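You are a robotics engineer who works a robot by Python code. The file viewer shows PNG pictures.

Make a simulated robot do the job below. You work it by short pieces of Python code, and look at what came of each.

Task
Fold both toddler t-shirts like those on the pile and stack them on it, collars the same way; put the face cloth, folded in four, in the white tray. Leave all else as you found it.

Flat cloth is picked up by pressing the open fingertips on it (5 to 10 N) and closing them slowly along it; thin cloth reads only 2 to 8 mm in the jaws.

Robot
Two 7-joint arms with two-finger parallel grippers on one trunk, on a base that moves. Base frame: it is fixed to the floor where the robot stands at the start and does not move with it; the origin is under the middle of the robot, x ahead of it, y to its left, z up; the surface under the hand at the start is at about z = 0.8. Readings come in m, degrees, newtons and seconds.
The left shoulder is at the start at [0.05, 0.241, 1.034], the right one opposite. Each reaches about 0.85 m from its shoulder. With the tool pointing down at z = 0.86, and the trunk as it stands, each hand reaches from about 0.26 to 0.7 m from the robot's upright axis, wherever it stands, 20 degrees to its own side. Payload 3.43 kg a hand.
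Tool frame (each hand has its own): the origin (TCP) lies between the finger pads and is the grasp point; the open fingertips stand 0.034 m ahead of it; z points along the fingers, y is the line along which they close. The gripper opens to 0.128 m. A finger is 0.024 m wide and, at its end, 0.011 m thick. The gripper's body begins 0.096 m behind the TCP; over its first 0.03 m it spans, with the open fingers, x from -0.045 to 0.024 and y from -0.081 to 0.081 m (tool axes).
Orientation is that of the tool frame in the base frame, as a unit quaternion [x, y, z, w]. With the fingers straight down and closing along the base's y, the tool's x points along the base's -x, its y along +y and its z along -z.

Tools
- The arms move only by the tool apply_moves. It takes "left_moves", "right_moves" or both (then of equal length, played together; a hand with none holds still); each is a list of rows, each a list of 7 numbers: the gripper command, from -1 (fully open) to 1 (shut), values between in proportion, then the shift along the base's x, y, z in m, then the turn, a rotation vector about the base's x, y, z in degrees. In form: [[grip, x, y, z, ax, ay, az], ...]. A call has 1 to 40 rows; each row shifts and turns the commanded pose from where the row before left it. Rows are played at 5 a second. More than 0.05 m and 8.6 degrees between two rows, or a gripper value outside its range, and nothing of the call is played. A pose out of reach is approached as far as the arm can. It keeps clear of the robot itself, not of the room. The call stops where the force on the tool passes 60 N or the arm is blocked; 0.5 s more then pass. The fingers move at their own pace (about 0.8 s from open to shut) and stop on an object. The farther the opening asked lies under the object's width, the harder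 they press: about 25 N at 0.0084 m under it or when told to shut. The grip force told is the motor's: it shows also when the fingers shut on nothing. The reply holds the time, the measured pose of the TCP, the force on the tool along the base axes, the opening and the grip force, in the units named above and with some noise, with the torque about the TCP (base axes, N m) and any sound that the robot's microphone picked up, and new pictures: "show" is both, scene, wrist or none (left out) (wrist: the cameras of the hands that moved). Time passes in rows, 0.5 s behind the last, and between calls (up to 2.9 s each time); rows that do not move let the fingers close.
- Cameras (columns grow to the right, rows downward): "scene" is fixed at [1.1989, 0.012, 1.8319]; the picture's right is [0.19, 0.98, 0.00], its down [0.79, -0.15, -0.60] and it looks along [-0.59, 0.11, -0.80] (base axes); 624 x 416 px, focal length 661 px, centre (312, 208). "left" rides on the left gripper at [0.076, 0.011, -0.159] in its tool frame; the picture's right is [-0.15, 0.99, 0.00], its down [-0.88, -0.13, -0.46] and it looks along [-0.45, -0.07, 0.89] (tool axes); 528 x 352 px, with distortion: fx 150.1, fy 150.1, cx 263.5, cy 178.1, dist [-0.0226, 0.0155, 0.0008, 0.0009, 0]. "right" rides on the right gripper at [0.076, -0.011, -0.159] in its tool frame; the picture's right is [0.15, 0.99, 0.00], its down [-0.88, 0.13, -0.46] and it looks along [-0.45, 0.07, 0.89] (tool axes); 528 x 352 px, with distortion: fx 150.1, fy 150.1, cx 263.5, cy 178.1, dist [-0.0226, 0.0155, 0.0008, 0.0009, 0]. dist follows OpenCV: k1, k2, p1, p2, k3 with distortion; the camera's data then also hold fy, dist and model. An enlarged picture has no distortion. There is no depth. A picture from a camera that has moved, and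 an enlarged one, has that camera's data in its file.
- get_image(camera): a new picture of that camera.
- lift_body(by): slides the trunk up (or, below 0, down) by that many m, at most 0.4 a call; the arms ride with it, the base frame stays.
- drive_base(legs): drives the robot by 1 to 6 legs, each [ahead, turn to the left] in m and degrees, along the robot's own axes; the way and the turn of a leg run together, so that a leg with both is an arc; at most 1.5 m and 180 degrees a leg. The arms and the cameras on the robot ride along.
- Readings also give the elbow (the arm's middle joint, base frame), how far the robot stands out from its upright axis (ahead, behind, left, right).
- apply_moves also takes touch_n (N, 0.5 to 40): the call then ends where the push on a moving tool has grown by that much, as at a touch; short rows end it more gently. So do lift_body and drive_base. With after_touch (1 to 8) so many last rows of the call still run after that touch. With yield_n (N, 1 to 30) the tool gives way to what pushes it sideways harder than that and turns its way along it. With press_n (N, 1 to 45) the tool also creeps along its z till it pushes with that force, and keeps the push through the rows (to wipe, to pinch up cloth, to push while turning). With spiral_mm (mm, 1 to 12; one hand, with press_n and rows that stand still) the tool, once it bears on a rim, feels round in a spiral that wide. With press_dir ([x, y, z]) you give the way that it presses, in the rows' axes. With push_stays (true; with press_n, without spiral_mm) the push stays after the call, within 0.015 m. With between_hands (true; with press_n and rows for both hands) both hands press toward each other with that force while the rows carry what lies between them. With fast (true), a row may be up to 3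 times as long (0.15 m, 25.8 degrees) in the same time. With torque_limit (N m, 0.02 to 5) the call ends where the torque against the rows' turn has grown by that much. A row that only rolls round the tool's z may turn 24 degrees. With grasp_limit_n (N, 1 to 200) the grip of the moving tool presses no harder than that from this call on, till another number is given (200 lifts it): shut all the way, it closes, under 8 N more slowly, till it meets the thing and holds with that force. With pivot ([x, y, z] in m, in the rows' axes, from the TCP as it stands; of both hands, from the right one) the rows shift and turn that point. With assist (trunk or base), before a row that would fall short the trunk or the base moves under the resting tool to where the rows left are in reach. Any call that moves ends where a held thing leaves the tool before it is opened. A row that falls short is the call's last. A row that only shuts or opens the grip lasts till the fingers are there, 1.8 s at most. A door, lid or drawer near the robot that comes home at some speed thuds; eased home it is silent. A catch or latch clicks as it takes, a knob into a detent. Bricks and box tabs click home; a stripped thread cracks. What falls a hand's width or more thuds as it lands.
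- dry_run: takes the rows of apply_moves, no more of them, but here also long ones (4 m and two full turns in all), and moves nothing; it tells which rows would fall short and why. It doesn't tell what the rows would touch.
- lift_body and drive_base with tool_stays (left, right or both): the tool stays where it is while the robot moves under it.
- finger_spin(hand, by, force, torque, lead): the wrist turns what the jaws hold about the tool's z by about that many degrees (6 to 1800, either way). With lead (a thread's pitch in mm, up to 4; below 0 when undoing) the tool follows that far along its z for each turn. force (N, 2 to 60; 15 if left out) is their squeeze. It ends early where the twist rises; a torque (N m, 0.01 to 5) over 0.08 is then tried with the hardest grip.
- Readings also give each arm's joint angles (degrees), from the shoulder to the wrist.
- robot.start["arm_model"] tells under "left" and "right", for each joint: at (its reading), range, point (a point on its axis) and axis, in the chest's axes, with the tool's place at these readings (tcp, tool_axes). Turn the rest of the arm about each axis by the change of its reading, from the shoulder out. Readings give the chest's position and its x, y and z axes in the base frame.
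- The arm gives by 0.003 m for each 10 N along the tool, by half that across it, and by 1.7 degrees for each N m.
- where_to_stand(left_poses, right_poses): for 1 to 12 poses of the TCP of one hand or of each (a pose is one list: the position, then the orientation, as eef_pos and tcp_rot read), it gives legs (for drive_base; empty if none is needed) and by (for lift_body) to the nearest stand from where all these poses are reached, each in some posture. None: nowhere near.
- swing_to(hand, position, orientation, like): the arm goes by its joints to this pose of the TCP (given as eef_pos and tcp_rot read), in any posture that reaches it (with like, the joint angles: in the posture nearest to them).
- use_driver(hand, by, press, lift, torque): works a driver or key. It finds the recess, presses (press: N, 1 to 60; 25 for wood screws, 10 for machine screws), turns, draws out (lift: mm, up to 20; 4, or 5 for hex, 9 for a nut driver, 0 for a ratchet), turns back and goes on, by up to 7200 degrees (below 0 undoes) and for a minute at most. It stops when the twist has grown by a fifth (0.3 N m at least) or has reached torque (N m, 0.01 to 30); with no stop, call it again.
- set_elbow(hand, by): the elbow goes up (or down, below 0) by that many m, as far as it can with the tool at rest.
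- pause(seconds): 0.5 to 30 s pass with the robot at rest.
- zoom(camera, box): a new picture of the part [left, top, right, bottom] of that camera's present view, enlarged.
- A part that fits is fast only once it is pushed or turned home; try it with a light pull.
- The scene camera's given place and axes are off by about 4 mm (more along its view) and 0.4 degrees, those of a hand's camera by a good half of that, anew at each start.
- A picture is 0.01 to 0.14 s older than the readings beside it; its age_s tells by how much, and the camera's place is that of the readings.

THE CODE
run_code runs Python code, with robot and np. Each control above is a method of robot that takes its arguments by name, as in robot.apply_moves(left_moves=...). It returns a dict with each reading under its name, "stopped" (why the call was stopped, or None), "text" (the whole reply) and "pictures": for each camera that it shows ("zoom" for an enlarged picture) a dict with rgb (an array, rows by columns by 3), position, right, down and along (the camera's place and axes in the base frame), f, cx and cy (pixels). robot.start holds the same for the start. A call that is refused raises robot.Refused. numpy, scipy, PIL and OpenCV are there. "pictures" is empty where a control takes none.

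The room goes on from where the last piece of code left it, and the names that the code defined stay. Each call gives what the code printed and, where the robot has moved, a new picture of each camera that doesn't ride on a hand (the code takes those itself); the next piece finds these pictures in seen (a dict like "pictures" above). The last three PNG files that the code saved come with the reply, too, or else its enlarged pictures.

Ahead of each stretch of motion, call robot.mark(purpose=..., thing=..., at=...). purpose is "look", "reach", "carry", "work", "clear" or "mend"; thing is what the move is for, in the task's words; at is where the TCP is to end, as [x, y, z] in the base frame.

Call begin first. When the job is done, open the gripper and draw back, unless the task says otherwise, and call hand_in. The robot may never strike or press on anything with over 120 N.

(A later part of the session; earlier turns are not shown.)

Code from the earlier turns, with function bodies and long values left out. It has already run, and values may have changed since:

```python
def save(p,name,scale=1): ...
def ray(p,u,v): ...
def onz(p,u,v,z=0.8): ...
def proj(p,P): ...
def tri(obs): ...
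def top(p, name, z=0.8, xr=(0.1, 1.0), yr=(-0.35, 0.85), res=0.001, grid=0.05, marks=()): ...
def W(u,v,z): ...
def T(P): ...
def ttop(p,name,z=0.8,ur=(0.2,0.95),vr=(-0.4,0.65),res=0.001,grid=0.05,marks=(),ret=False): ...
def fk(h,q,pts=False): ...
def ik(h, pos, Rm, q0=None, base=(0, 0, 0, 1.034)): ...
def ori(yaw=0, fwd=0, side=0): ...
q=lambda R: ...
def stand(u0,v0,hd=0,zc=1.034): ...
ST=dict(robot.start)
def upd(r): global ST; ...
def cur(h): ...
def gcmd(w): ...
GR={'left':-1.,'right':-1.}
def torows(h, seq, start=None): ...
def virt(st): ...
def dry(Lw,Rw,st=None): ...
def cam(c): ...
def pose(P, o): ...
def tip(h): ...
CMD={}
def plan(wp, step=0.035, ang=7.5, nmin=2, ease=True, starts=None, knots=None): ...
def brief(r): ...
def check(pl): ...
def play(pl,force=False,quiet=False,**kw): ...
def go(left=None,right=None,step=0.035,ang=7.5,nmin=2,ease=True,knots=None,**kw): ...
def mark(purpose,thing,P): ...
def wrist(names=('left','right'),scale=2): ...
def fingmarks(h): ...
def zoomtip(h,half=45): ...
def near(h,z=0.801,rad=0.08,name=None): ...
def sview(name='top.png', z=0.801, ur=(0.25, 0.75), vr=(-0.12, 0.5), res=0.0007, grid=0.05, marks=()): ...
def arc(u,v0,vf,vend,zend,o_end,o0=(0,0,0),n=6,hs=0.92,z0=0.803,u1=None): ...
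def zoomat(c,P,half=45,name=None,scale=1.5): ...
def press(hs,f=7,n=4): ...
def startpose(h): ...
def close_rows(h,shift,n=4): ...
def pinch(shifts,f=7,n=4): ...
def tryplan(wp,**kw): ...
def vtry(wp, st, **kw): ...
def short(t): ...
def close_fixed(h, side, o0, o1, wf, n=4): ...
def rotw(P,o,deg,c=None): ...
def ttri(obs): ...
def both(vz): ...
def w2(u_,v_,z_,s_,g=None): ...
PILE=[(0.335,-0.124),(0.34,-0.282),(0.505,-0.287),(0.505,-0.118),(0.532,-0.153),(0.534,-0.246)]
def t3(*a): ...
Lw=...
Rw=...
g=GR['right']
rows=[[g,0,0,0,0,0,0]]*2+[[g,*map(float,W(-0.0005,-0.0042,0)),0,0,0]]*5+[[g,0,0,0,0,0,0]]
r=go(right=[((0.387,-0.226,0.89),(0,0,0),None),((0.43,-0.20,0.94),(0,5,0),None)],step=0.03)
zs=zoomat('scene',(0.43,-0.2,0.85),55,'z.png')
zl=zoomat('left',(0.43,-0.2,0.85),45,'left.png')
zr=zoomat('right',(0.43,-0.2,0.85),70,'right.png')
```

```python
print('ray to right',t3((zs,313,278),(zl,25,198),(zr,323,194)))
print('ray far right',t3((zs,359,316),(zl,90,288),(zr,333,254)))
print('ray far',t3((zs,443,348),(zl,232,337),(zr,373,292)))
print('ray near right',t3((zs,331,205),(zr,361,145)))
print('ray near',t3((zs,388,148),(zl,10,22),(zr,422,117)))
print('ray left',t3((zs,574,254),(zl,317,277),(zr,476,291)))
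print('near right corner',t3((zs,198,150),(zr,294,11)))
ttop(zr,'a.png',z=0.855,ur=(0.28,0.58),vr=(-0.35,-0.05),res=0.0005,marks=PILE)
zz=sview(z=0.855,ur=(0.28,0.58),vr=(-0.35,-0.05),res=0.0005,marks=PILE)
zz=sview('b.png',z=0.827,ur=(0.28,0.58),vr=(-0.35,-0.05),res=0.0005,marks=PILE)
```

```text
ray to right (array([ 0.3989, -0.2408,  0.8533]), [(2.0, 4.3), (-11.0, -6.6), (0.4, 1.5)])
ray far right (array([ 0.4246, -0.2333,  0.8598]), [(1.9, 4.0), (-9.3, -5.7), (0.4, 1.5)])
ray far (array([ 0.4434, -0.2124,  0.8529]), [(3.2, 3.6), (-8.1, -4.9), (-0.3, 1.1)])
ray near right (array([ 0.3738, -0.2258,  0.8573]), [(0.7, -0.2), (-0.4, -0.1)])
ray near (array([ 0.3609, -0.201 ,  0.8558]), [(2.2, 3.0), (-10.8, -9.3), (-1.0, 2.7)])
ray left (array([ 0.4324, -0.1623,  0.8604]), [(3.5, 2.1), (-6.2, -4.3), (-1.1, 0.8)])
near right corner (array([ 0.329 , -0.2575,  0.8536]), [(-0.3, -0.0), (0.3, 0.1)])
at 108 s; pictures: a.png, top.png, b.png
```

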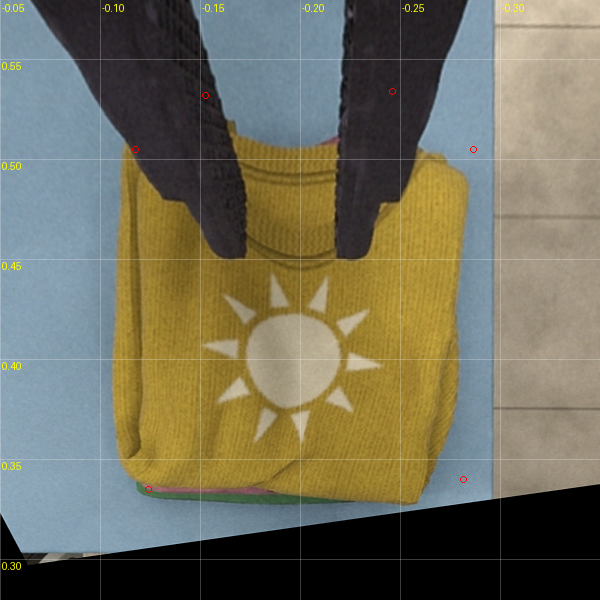

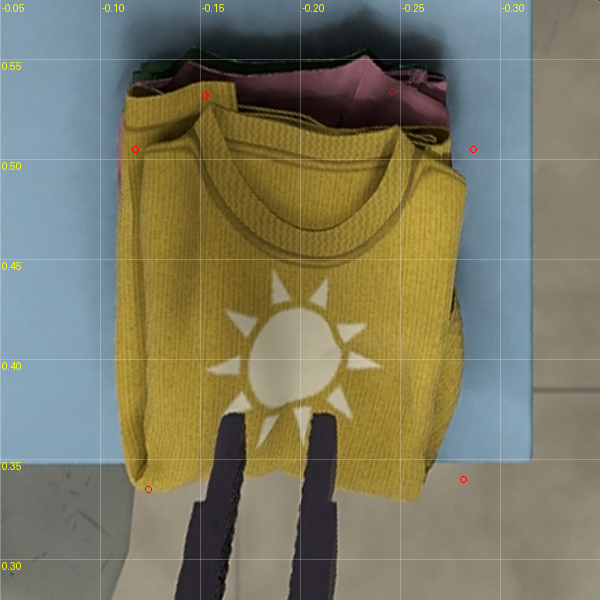

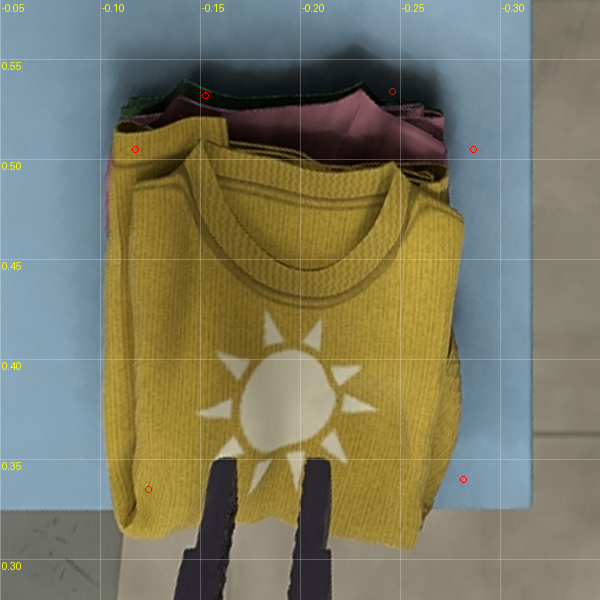

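```python
mark('reach','red t-shirt',(0.70,-0.17,0.95))
r=upd(robot.drive_base(legs=[[0,28]])); CMD.clear(); brief(r)
print(T(np.array(ST['chest position'])),ST['robot x, y, heading'])
Rw=[((0.70,-0.15,0.97),(0,28,0),0.04)]
Lw=[((0.52,0.22,0.97),(0,20,-15),0.04)]
print(short(tryplan({'right':Rw,'left':Lw})))
r=go(Lw,Rw)
zs=zoomat('scene',(0.75,-0.18,0.83),50,'z.png'); zr=zoomat('right',(0.75,-0.18,0.83),75,'right.png',2); zl=zoomat('left',(0.75,-0.18,0.83),45,'left.png',2)
```

```text
t 109.7 stopped None
 left tip [0.4594 0.4025 0.9395] w 0.0218 gf 0.0 F [0.3, -0.1, -0.4] q [135, 51, -114, 105, -61, 94, -102]
 right tip [0.5496 0.02   0.9392] w 0.0294 gf 0.0 F [-1.2, 2.0, 0.6] q [117, 29, -97, 85, -70, 94, -152] chest z 1.0342 
[0.04666774 0.15077749 1.0342    ] [0.0028, 0.1577, 15.8]
every row is in reach n=8
t 112.0 stopped None
 left tip [0.5199 0.2198 0.9708] w 0.0397 gf 0.0 F [1.6, 0.6, -0.4] q [130, 36, -104, 108, -70, 70, -107]
 right tip [ 0.7004 -0.1497  0.9705] w 0.0394 gf 0.1 F [-1.9, -1.1, 0.8] q [116, 43, -99, 74, -88, 79, -149] chest z 1.0348 ["left joints allow a turn about the tool's z of: [60.0, -300.0]", "right joints allow a turn about the tool's z of: [320.0, -20.0]"]
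at 112 s; pictures: scene, z.png, right.png, left.png
```

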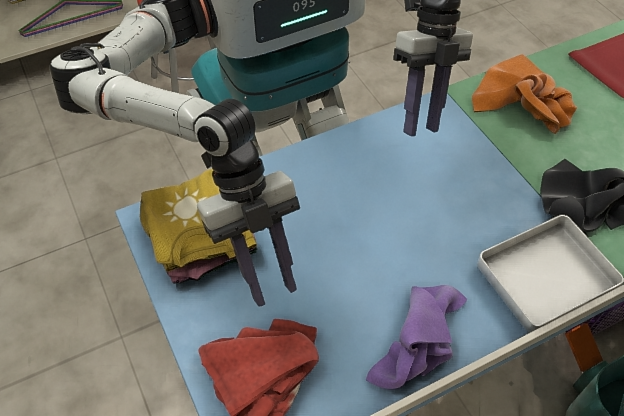

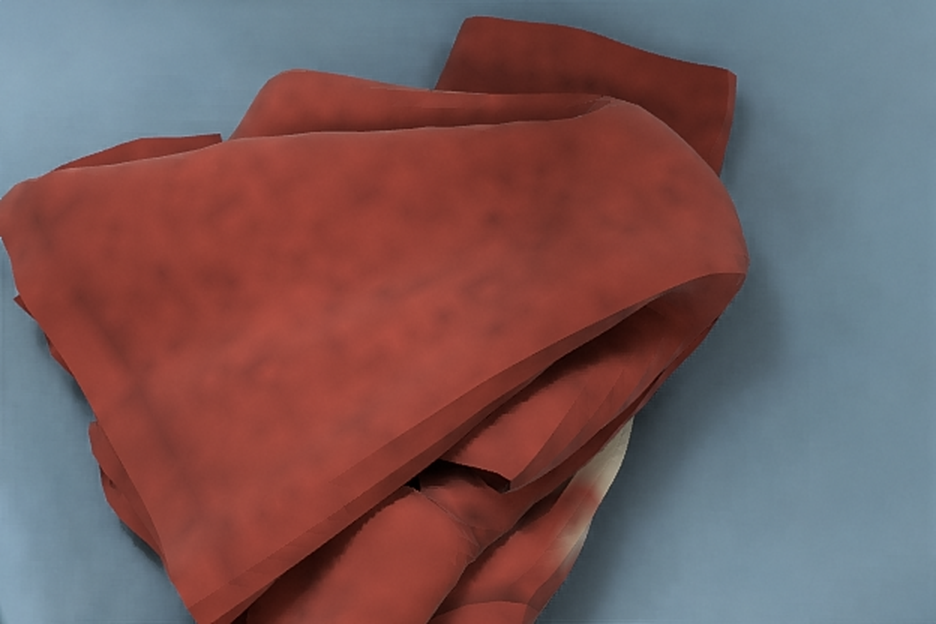

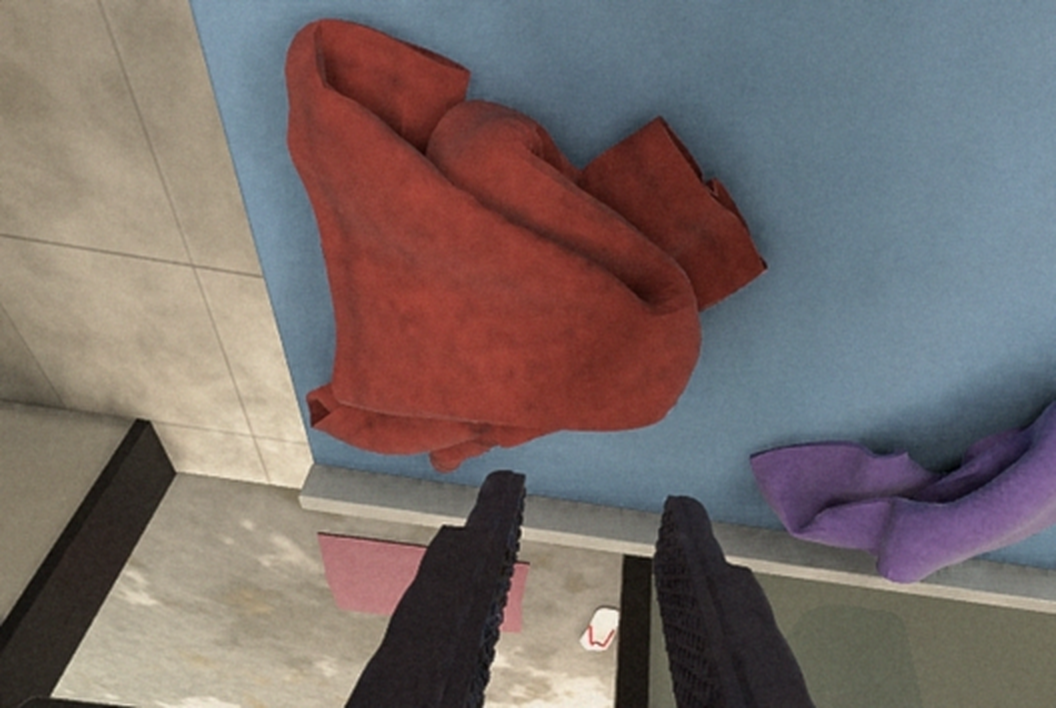

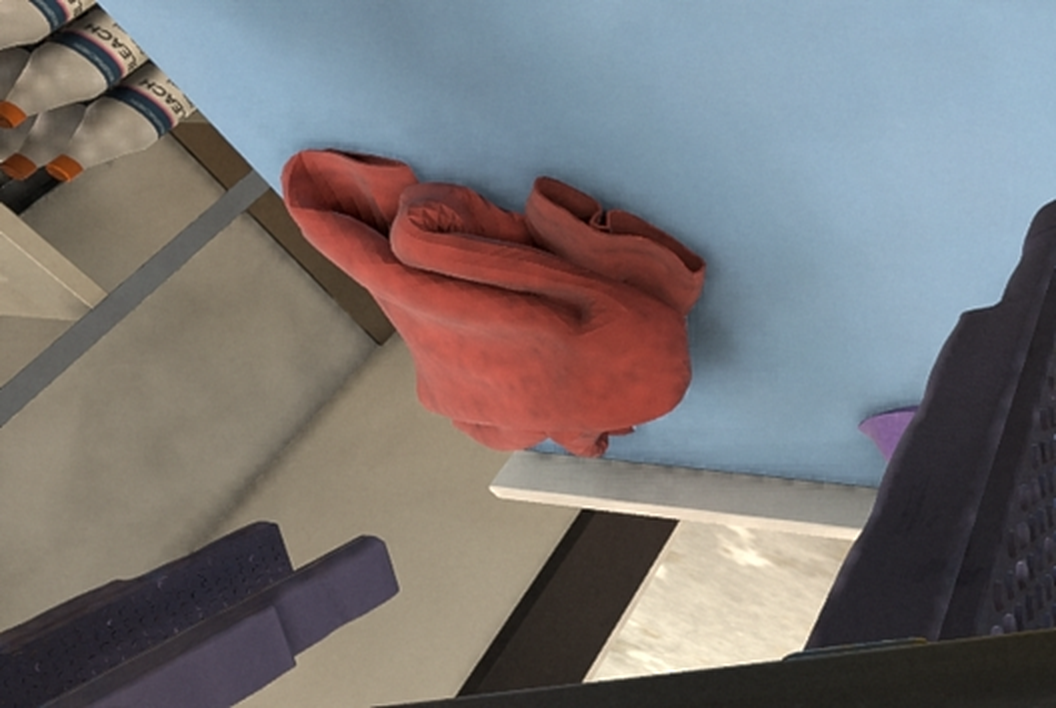

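```python
def t4(*a): return ttri([(p_,x/s,y/s) for p_,x,y,s in a])
print('B',t4((zs,220,135,1.5),(zr,469,72,2),(zl,412,170,2)))
print('cuff1',t4((zs,468,18,1.5),(zr,660,117,2),(zl,540,178,2)))
print('cuff2',t4((zs,736,73,1.5),(zr,766,266,2),(zl,703,265,2)))
print('A',t4((zr,332,402,2),(zl,420,402,2)))
print('curl',t4((zs,10,192,1.5),(zr,300,45,2),(zl,290,185,2)))
print('bump',t4((zs,290,72,1.5),(zr,465,115,2),(zl,415,200,2)))
z2=zoomat('right',(0.67,-0.22,0.81),32,'a.png',2); z3=zoomat('left',(0.67,-0.22,0.81),20,'b.png',2)
ttop(zr,'c.png',z=0.805,ur=(0.6,0.9),vr=(-0.35,-0.0),res=0.0004,grid=0.025)
```

```text
B (array([ 0.6559, -0.2117,  0.7965]), [(4.1, 3.3), (2.4, 5.9), (-6.1, -4.6)])
cuff1 (array([ 0.6563, -0.1376,  0.8006]), [(3.0, 3.5), (1.8, 3.0), (-4.2, -2.9)])
cuff2 (array([ 0.7049, -0.0792,  0.8019]), [(3.1, 2.6), (1.0, 0.6), (-2.4, -1.3)])
A (array([ 0.7927, -0.279 ,  0.8318]), [(-0.2, -1.0), (0.3, 0.9)])
curl (array([ 0.6532, -0.2692,  0.811 ]), [(5.2, 3.8), (4.3, 9.0), (-8.6, -5.9)])
bump (array([ 0.659 , -0.1988,  0.8182]), [(-15.0, 14.9), (17.2, 4.0), (-9.7, -0.5)])
at 112 s; pictures: a.png, b.png, c.png
```

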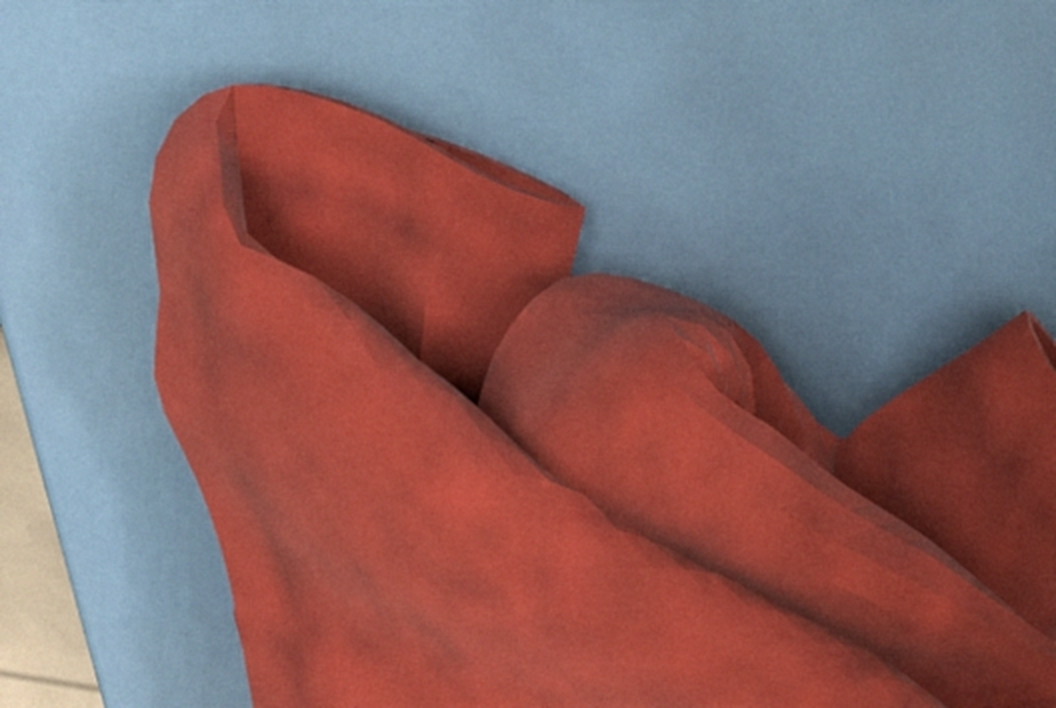

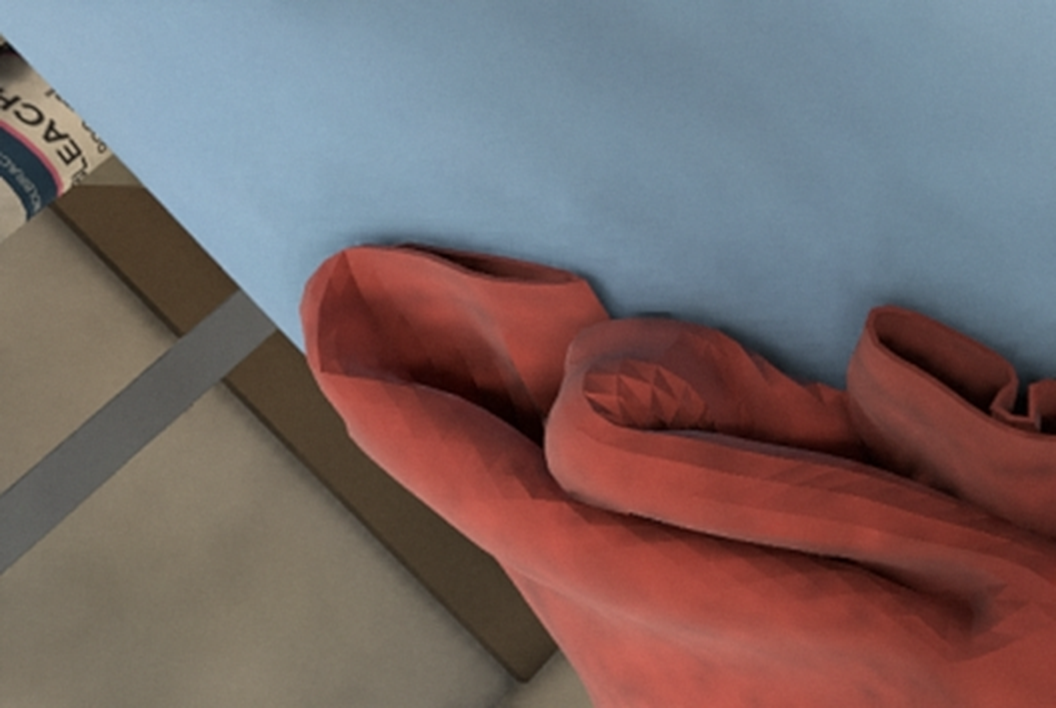

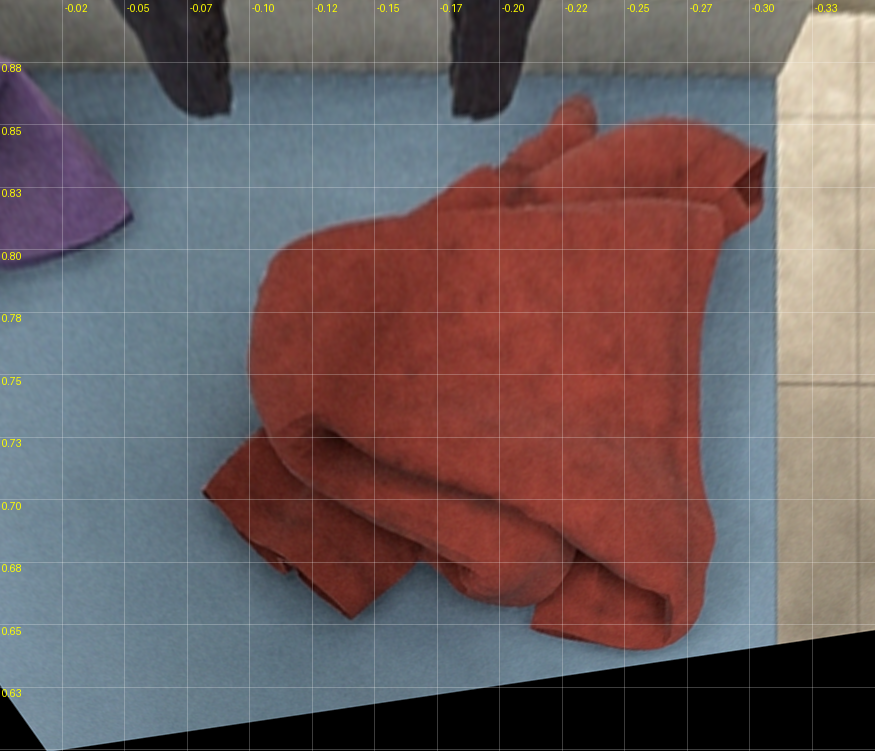

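```python
mark('reach','red t-shirt, hem corner',(0.656,-0.231,0.803))
r=go(right=[((0.655,-0.22,0.88),(0,12,0),0.032),((0.648,-0.231,0.825),(0,8,0),None)])
near('right',z=0.803,rad=0.06); zoomat('left',(0.66,-0.23,0.82),20,'b.png',1.5); zoomat('scene',(0.68,-0.22,0.82),40,'z.png');
```

```text
t 113.5 stopped None
 left tip [0.5197 0.2197 0.9704] w 0.0397 gf 0.1 F [1.8, 0.0, 1.1] q [130, 36, -104, 108, -70, 70, -107]
 right tip [ 0.6487 -0.2308  0.8241] w 0.0314 gf 0.1 F [-0.5, 1.1, -0.2] q [104, 46, -104, 65, -82, 83, -162] chest z 1.0337 ["right joints allow a turn about the tool's z of: [340.0, -10.0]"]
at 114 s; pictures: scene, right_near.png, b.png, z.png
```

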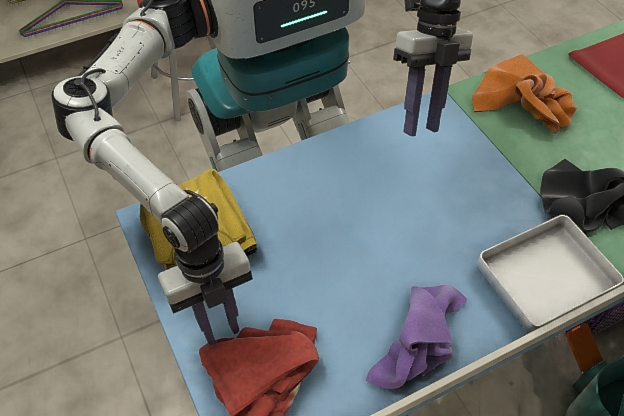

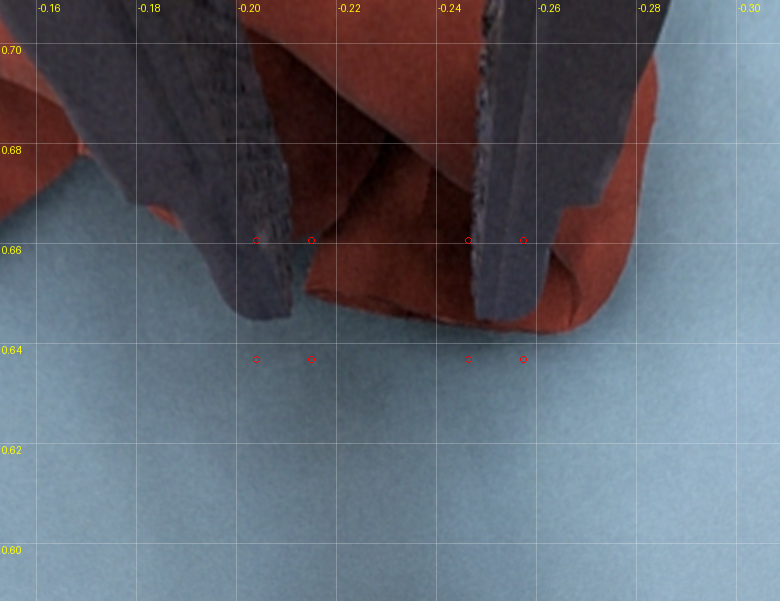

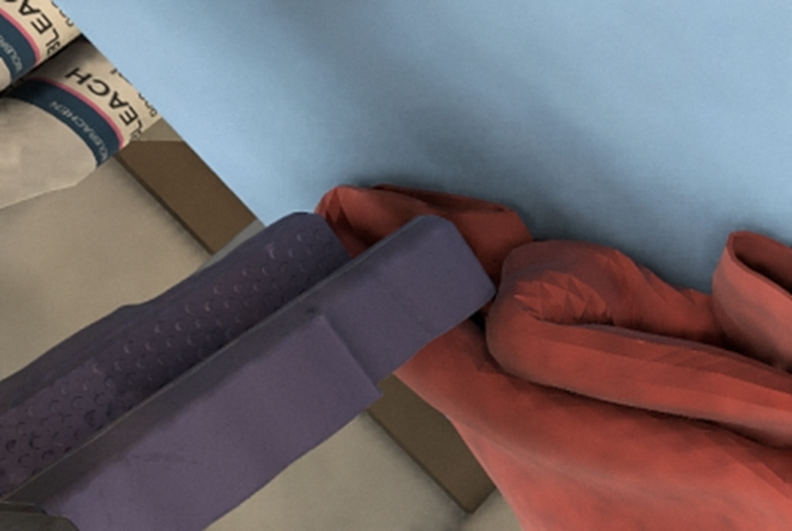

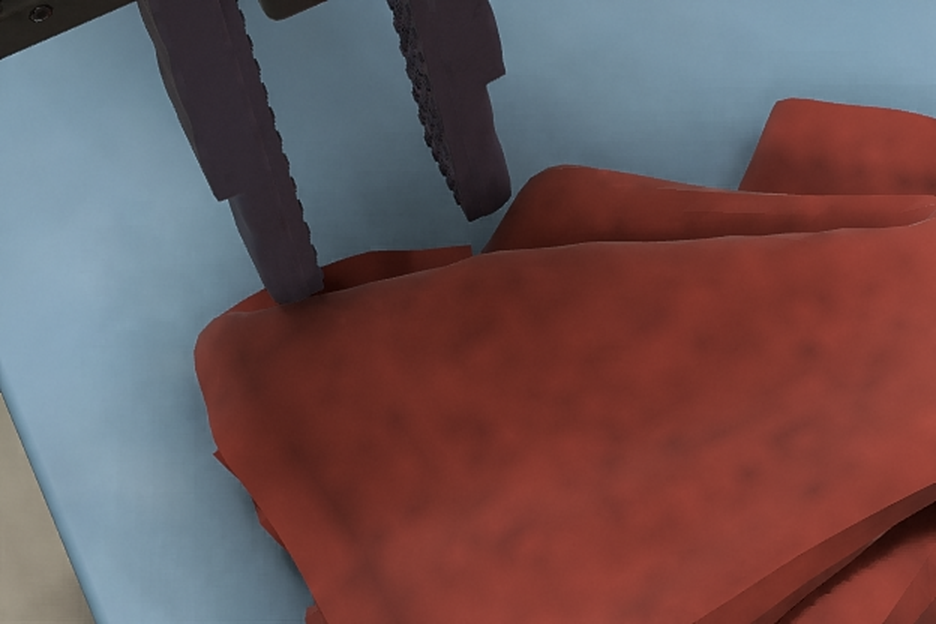

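```python
r=go(right=[((0.651,-0.2315,0.813),(0,7,0),None),((0.656,-0.2315,0.805),(0,5,0),None)],step=0.008,touch_n=7)
CMD.clear()
press(['right'],f=7,n=4)
near('right',z=0.803,rad=0.06); zoomat('left',(0.66,-0.23,0.82),20,'b.png',1.5); zoomat('scene',(0.72,-0.2,0.82),50,'z.png');
```

```text
t 115.0 stopped None
 left tip [0.5195 0.2197 0.9705] w 0.0397 gf 0.0 F [0.9, -0.1, 0.2] q [130, 36, -104, 108, -70, 70, -107]
 right tip [ 0.656  -0.2311  0.8049] w 0.0314 gf 0.1 F [-1.5, -0.4, 2.4] q [101, 42, -104, 57, -80, 84, -166] chest z 1.0337 ["right joints allow a turn about the tool's z of: [340.0, 0.0]"]
t 116.2 stopped None
 left tip [0.5196 0.2201 0.9704] w 0.0397 gf 0.0 F [1.0, -0.1, 0.1] q [130, 36, -104, 108, -70, 70, -107]
 right tip [ 0.6562 -0.2313  0.8026] w 0.0317 gf 0.3 F [-1.8, -2.0, 5.5] q [101, 42, -104, 57, -81, 84, -166] chest z 1.0337 ["right joints allow a turn about the tool's z of: [340.0, 0.0]"]
at 116 s; pictures: scene, right_near.png, b.png, z.png
```

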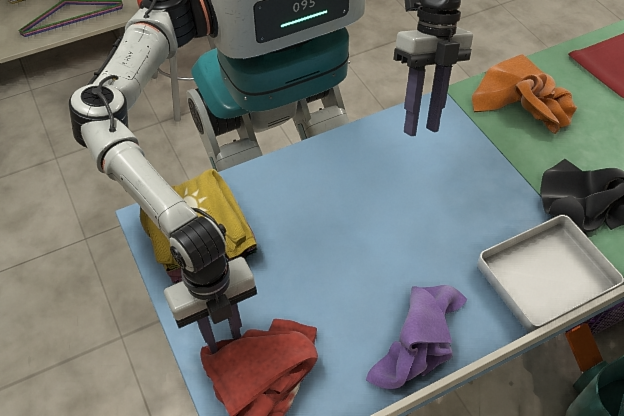

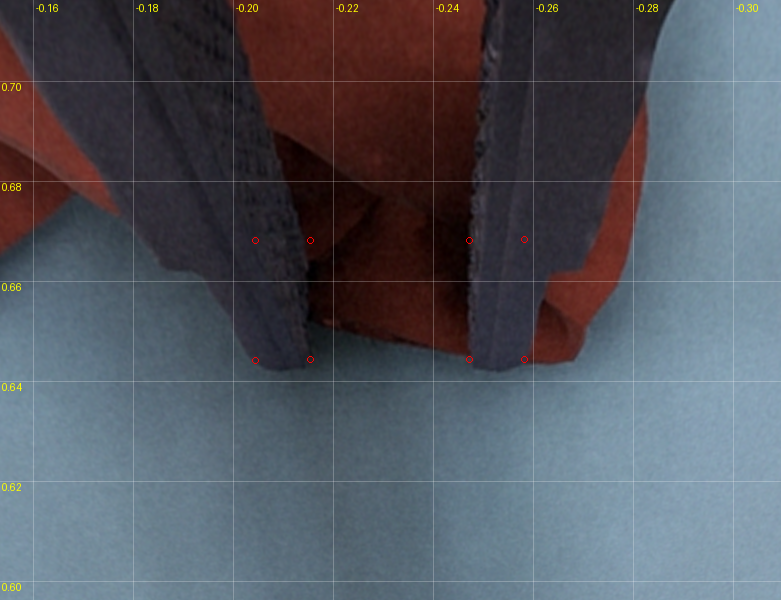

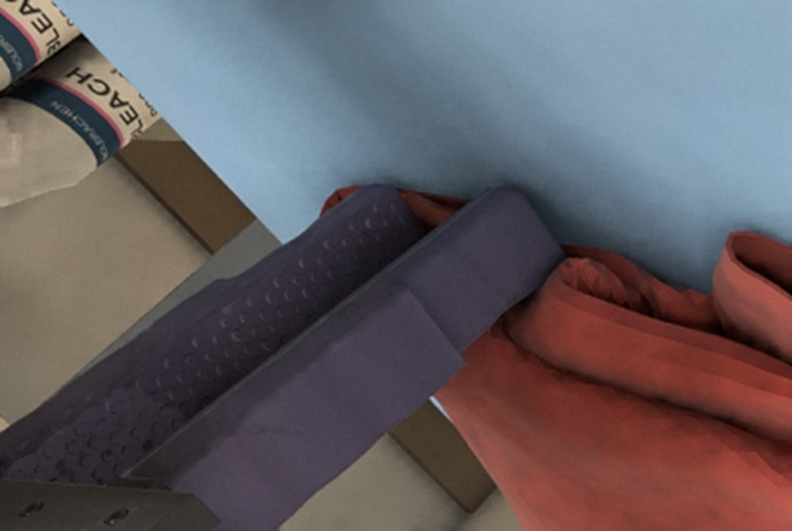

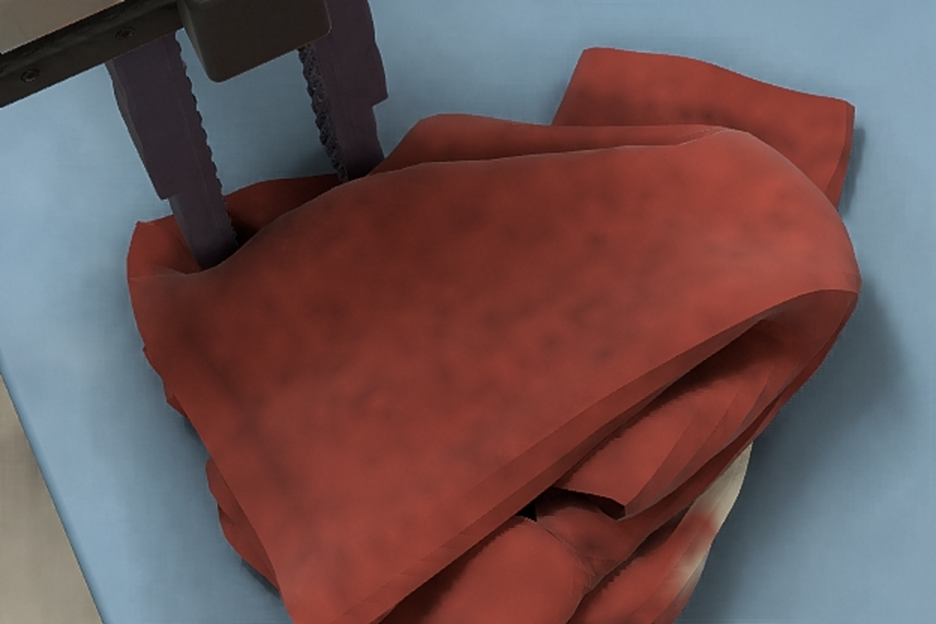

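```python
r=pinch({'right':(0.0,0.004,0)},n=3)
mark('carry','red t-shirt by its hem corner',(0.63,-0.19,0.87))
r=go(right=[((0.65,-0.222,0.82),(0,6,0),None),((0.63,-0.19,0.87),(0,10,0),None)],step=0.02)
save(zoomtip('right',60),'right.png',1.5); zoomat('left',(0.67,-0.2,0.84),30,'b.png',1.5); zoomat('scene',(0.70,-0.2,0.83),55,'z.png');
```

```text
t 117.9 stopped None
 left tip [0.5194 0.2201 0.9705] w 0.0397 gf 0.1 F [1.4, 0.1, 0.2] q [130, 36, -104, 108, -70, 70, -107]
 right tip [ 0.6563 -0.2279  0.8026] w 0.0022 gf 25.1 F [0.3, -1.0, 6.4] q [101, 42, -104, 58, -81, 83, -165] chest z 1.0337 ["right joints allow a turn about the tool's z of: [340.0, 0.0]"]
t 119.6 stopped None
 left tip [0.5199 0.2199 0.9703] w 0.0397 gf 0.1 F [0.7, -0.3, -0.1] q [130, 36, -104, 108, -70, 70, -107]
 right tip [ 0.6292 -0.1891  0.8695] w 0.0022 gf 24.9 F [-1.1, 0.8, 0.1] q [109, 48, -102, 75, -83, 87, -153] chest z 1.0337 ["right joints allow a turn about the tool's z of: [330.0, -10.0]"]
at 120 s; pictures: scene, right.png, b.png, z.png
```

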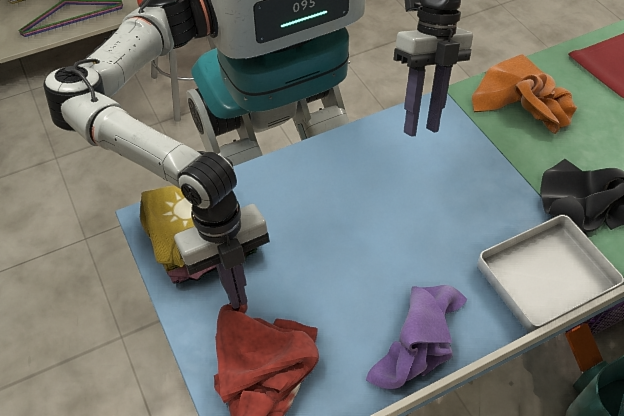

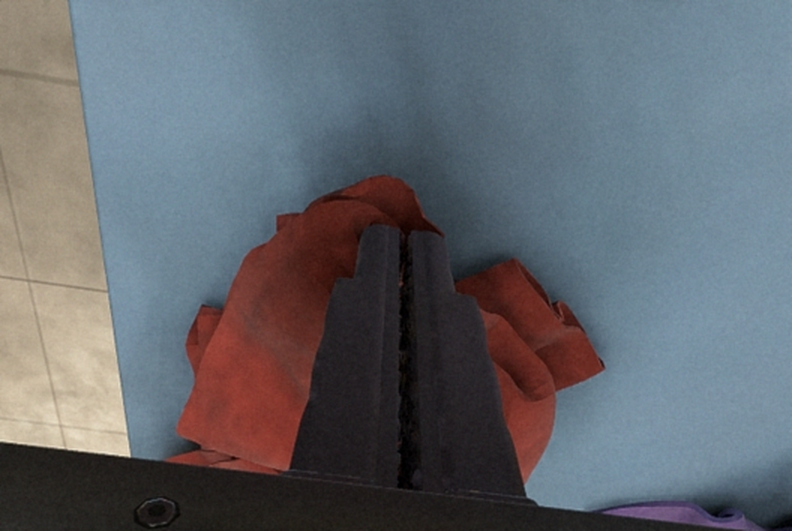

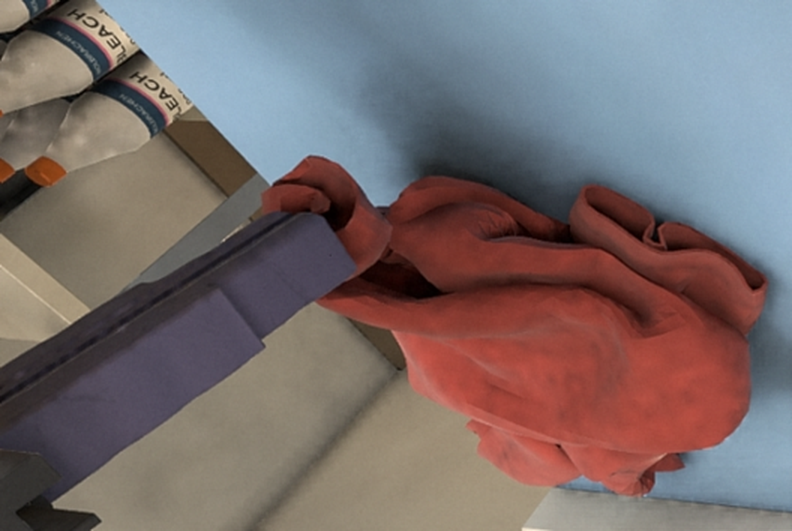

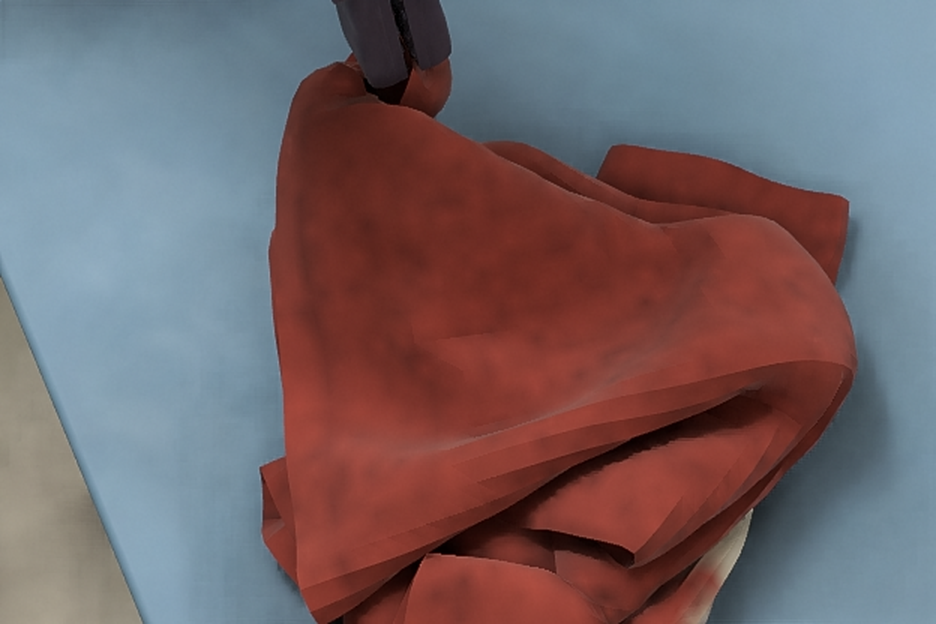

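```python
Rw=[((0.645,-0.16,1.0),(0,25,0),None),((0.645,-0.14,1.18),(0,45,0),None),((0.62,-0.08,1.31),(0,62,0),None),((0.54,0.04,1.32),(0,65,0),None)]
print(short(tryplan({'right':Rw})))
mark('carry','red t-shirt by its hem corner',(0.54,0.04,1.32))
r=go(right=Rw,step=0.035)
wrist(); zoomat('scene',(0.54,0.04,1.05),150,'z.png');
```

```text
every row is in reach n=20
t 123.9 stopped None
 left tip [0.5199 0.2201 0.9702] w 0.0397 gf 0.1 F [1.9, -0.5, 1.1] q [130, 36, -104, 108, -70, 70, -107]
 right tip [0.5397 0.0405 1.3188] w 0.0022 gf 24.8 F [0.2, -0.9, -0.6] q [151, 27, -86, 88, -93, 92, -119] chest z 1.0339 ["right joints allow a turn about the tool's z of: [290.0, -50.0]"]
at 125 s; pictures: scene, left.png, right.png, z.png
```

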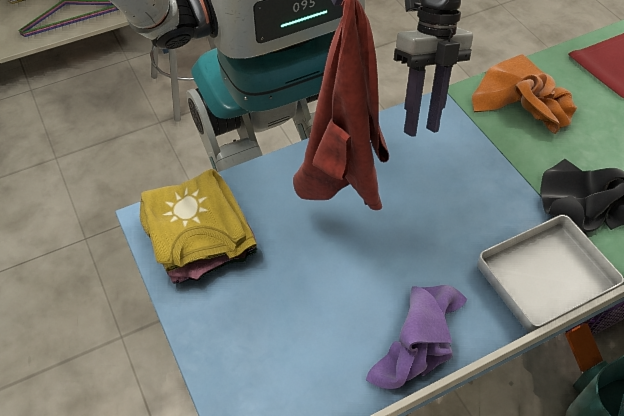

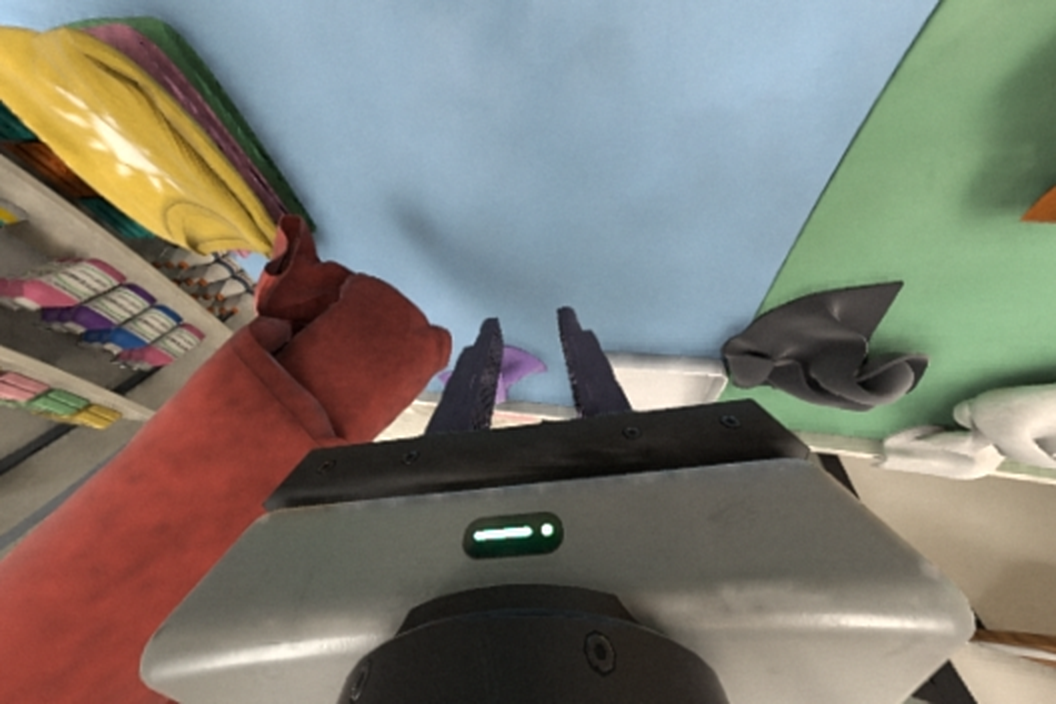

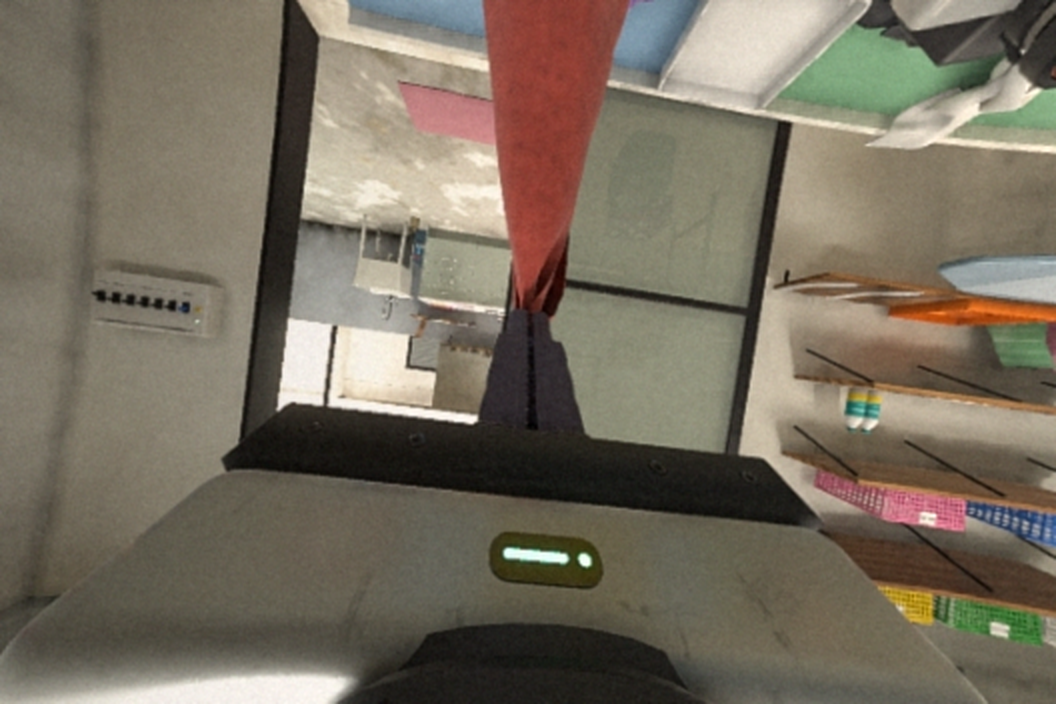

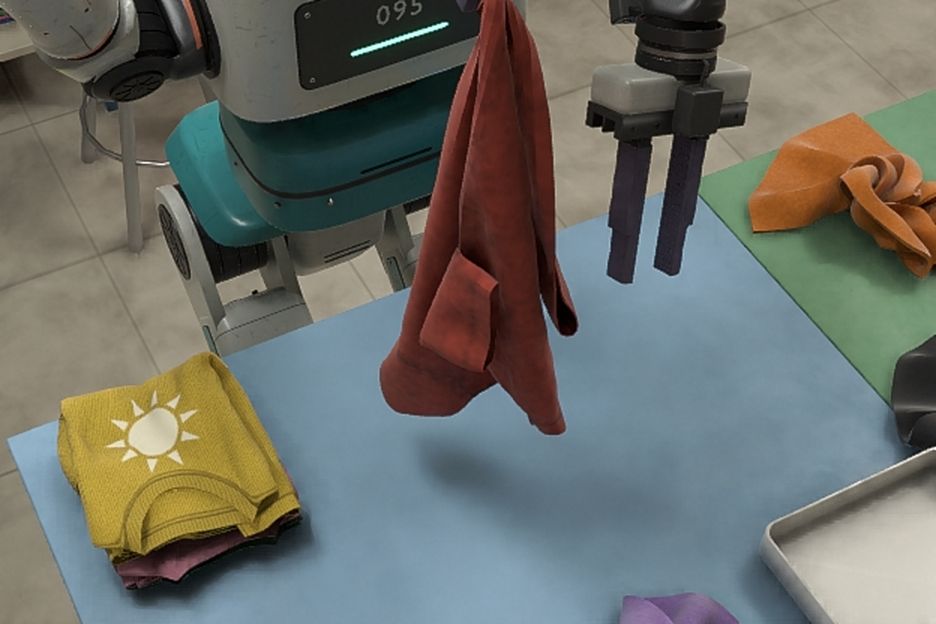

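```python
zs=robot.zoom(camera='scene',box=[255,90,435,215])['pictures']['zoom']; save(zs,'z.png',2)
zs2=robot.zoom(camera='scene',box=[270,0,435,110])['pictures']['zoom']; save(zs2,'a.png',2)
zl=robot.zoom(camera='left',box=[50,90,260,230])['pictures']['zoom']; save(zl,'left.png',2)
```

```text
at 129 s; pictures: z.png, a.png, left.png
```

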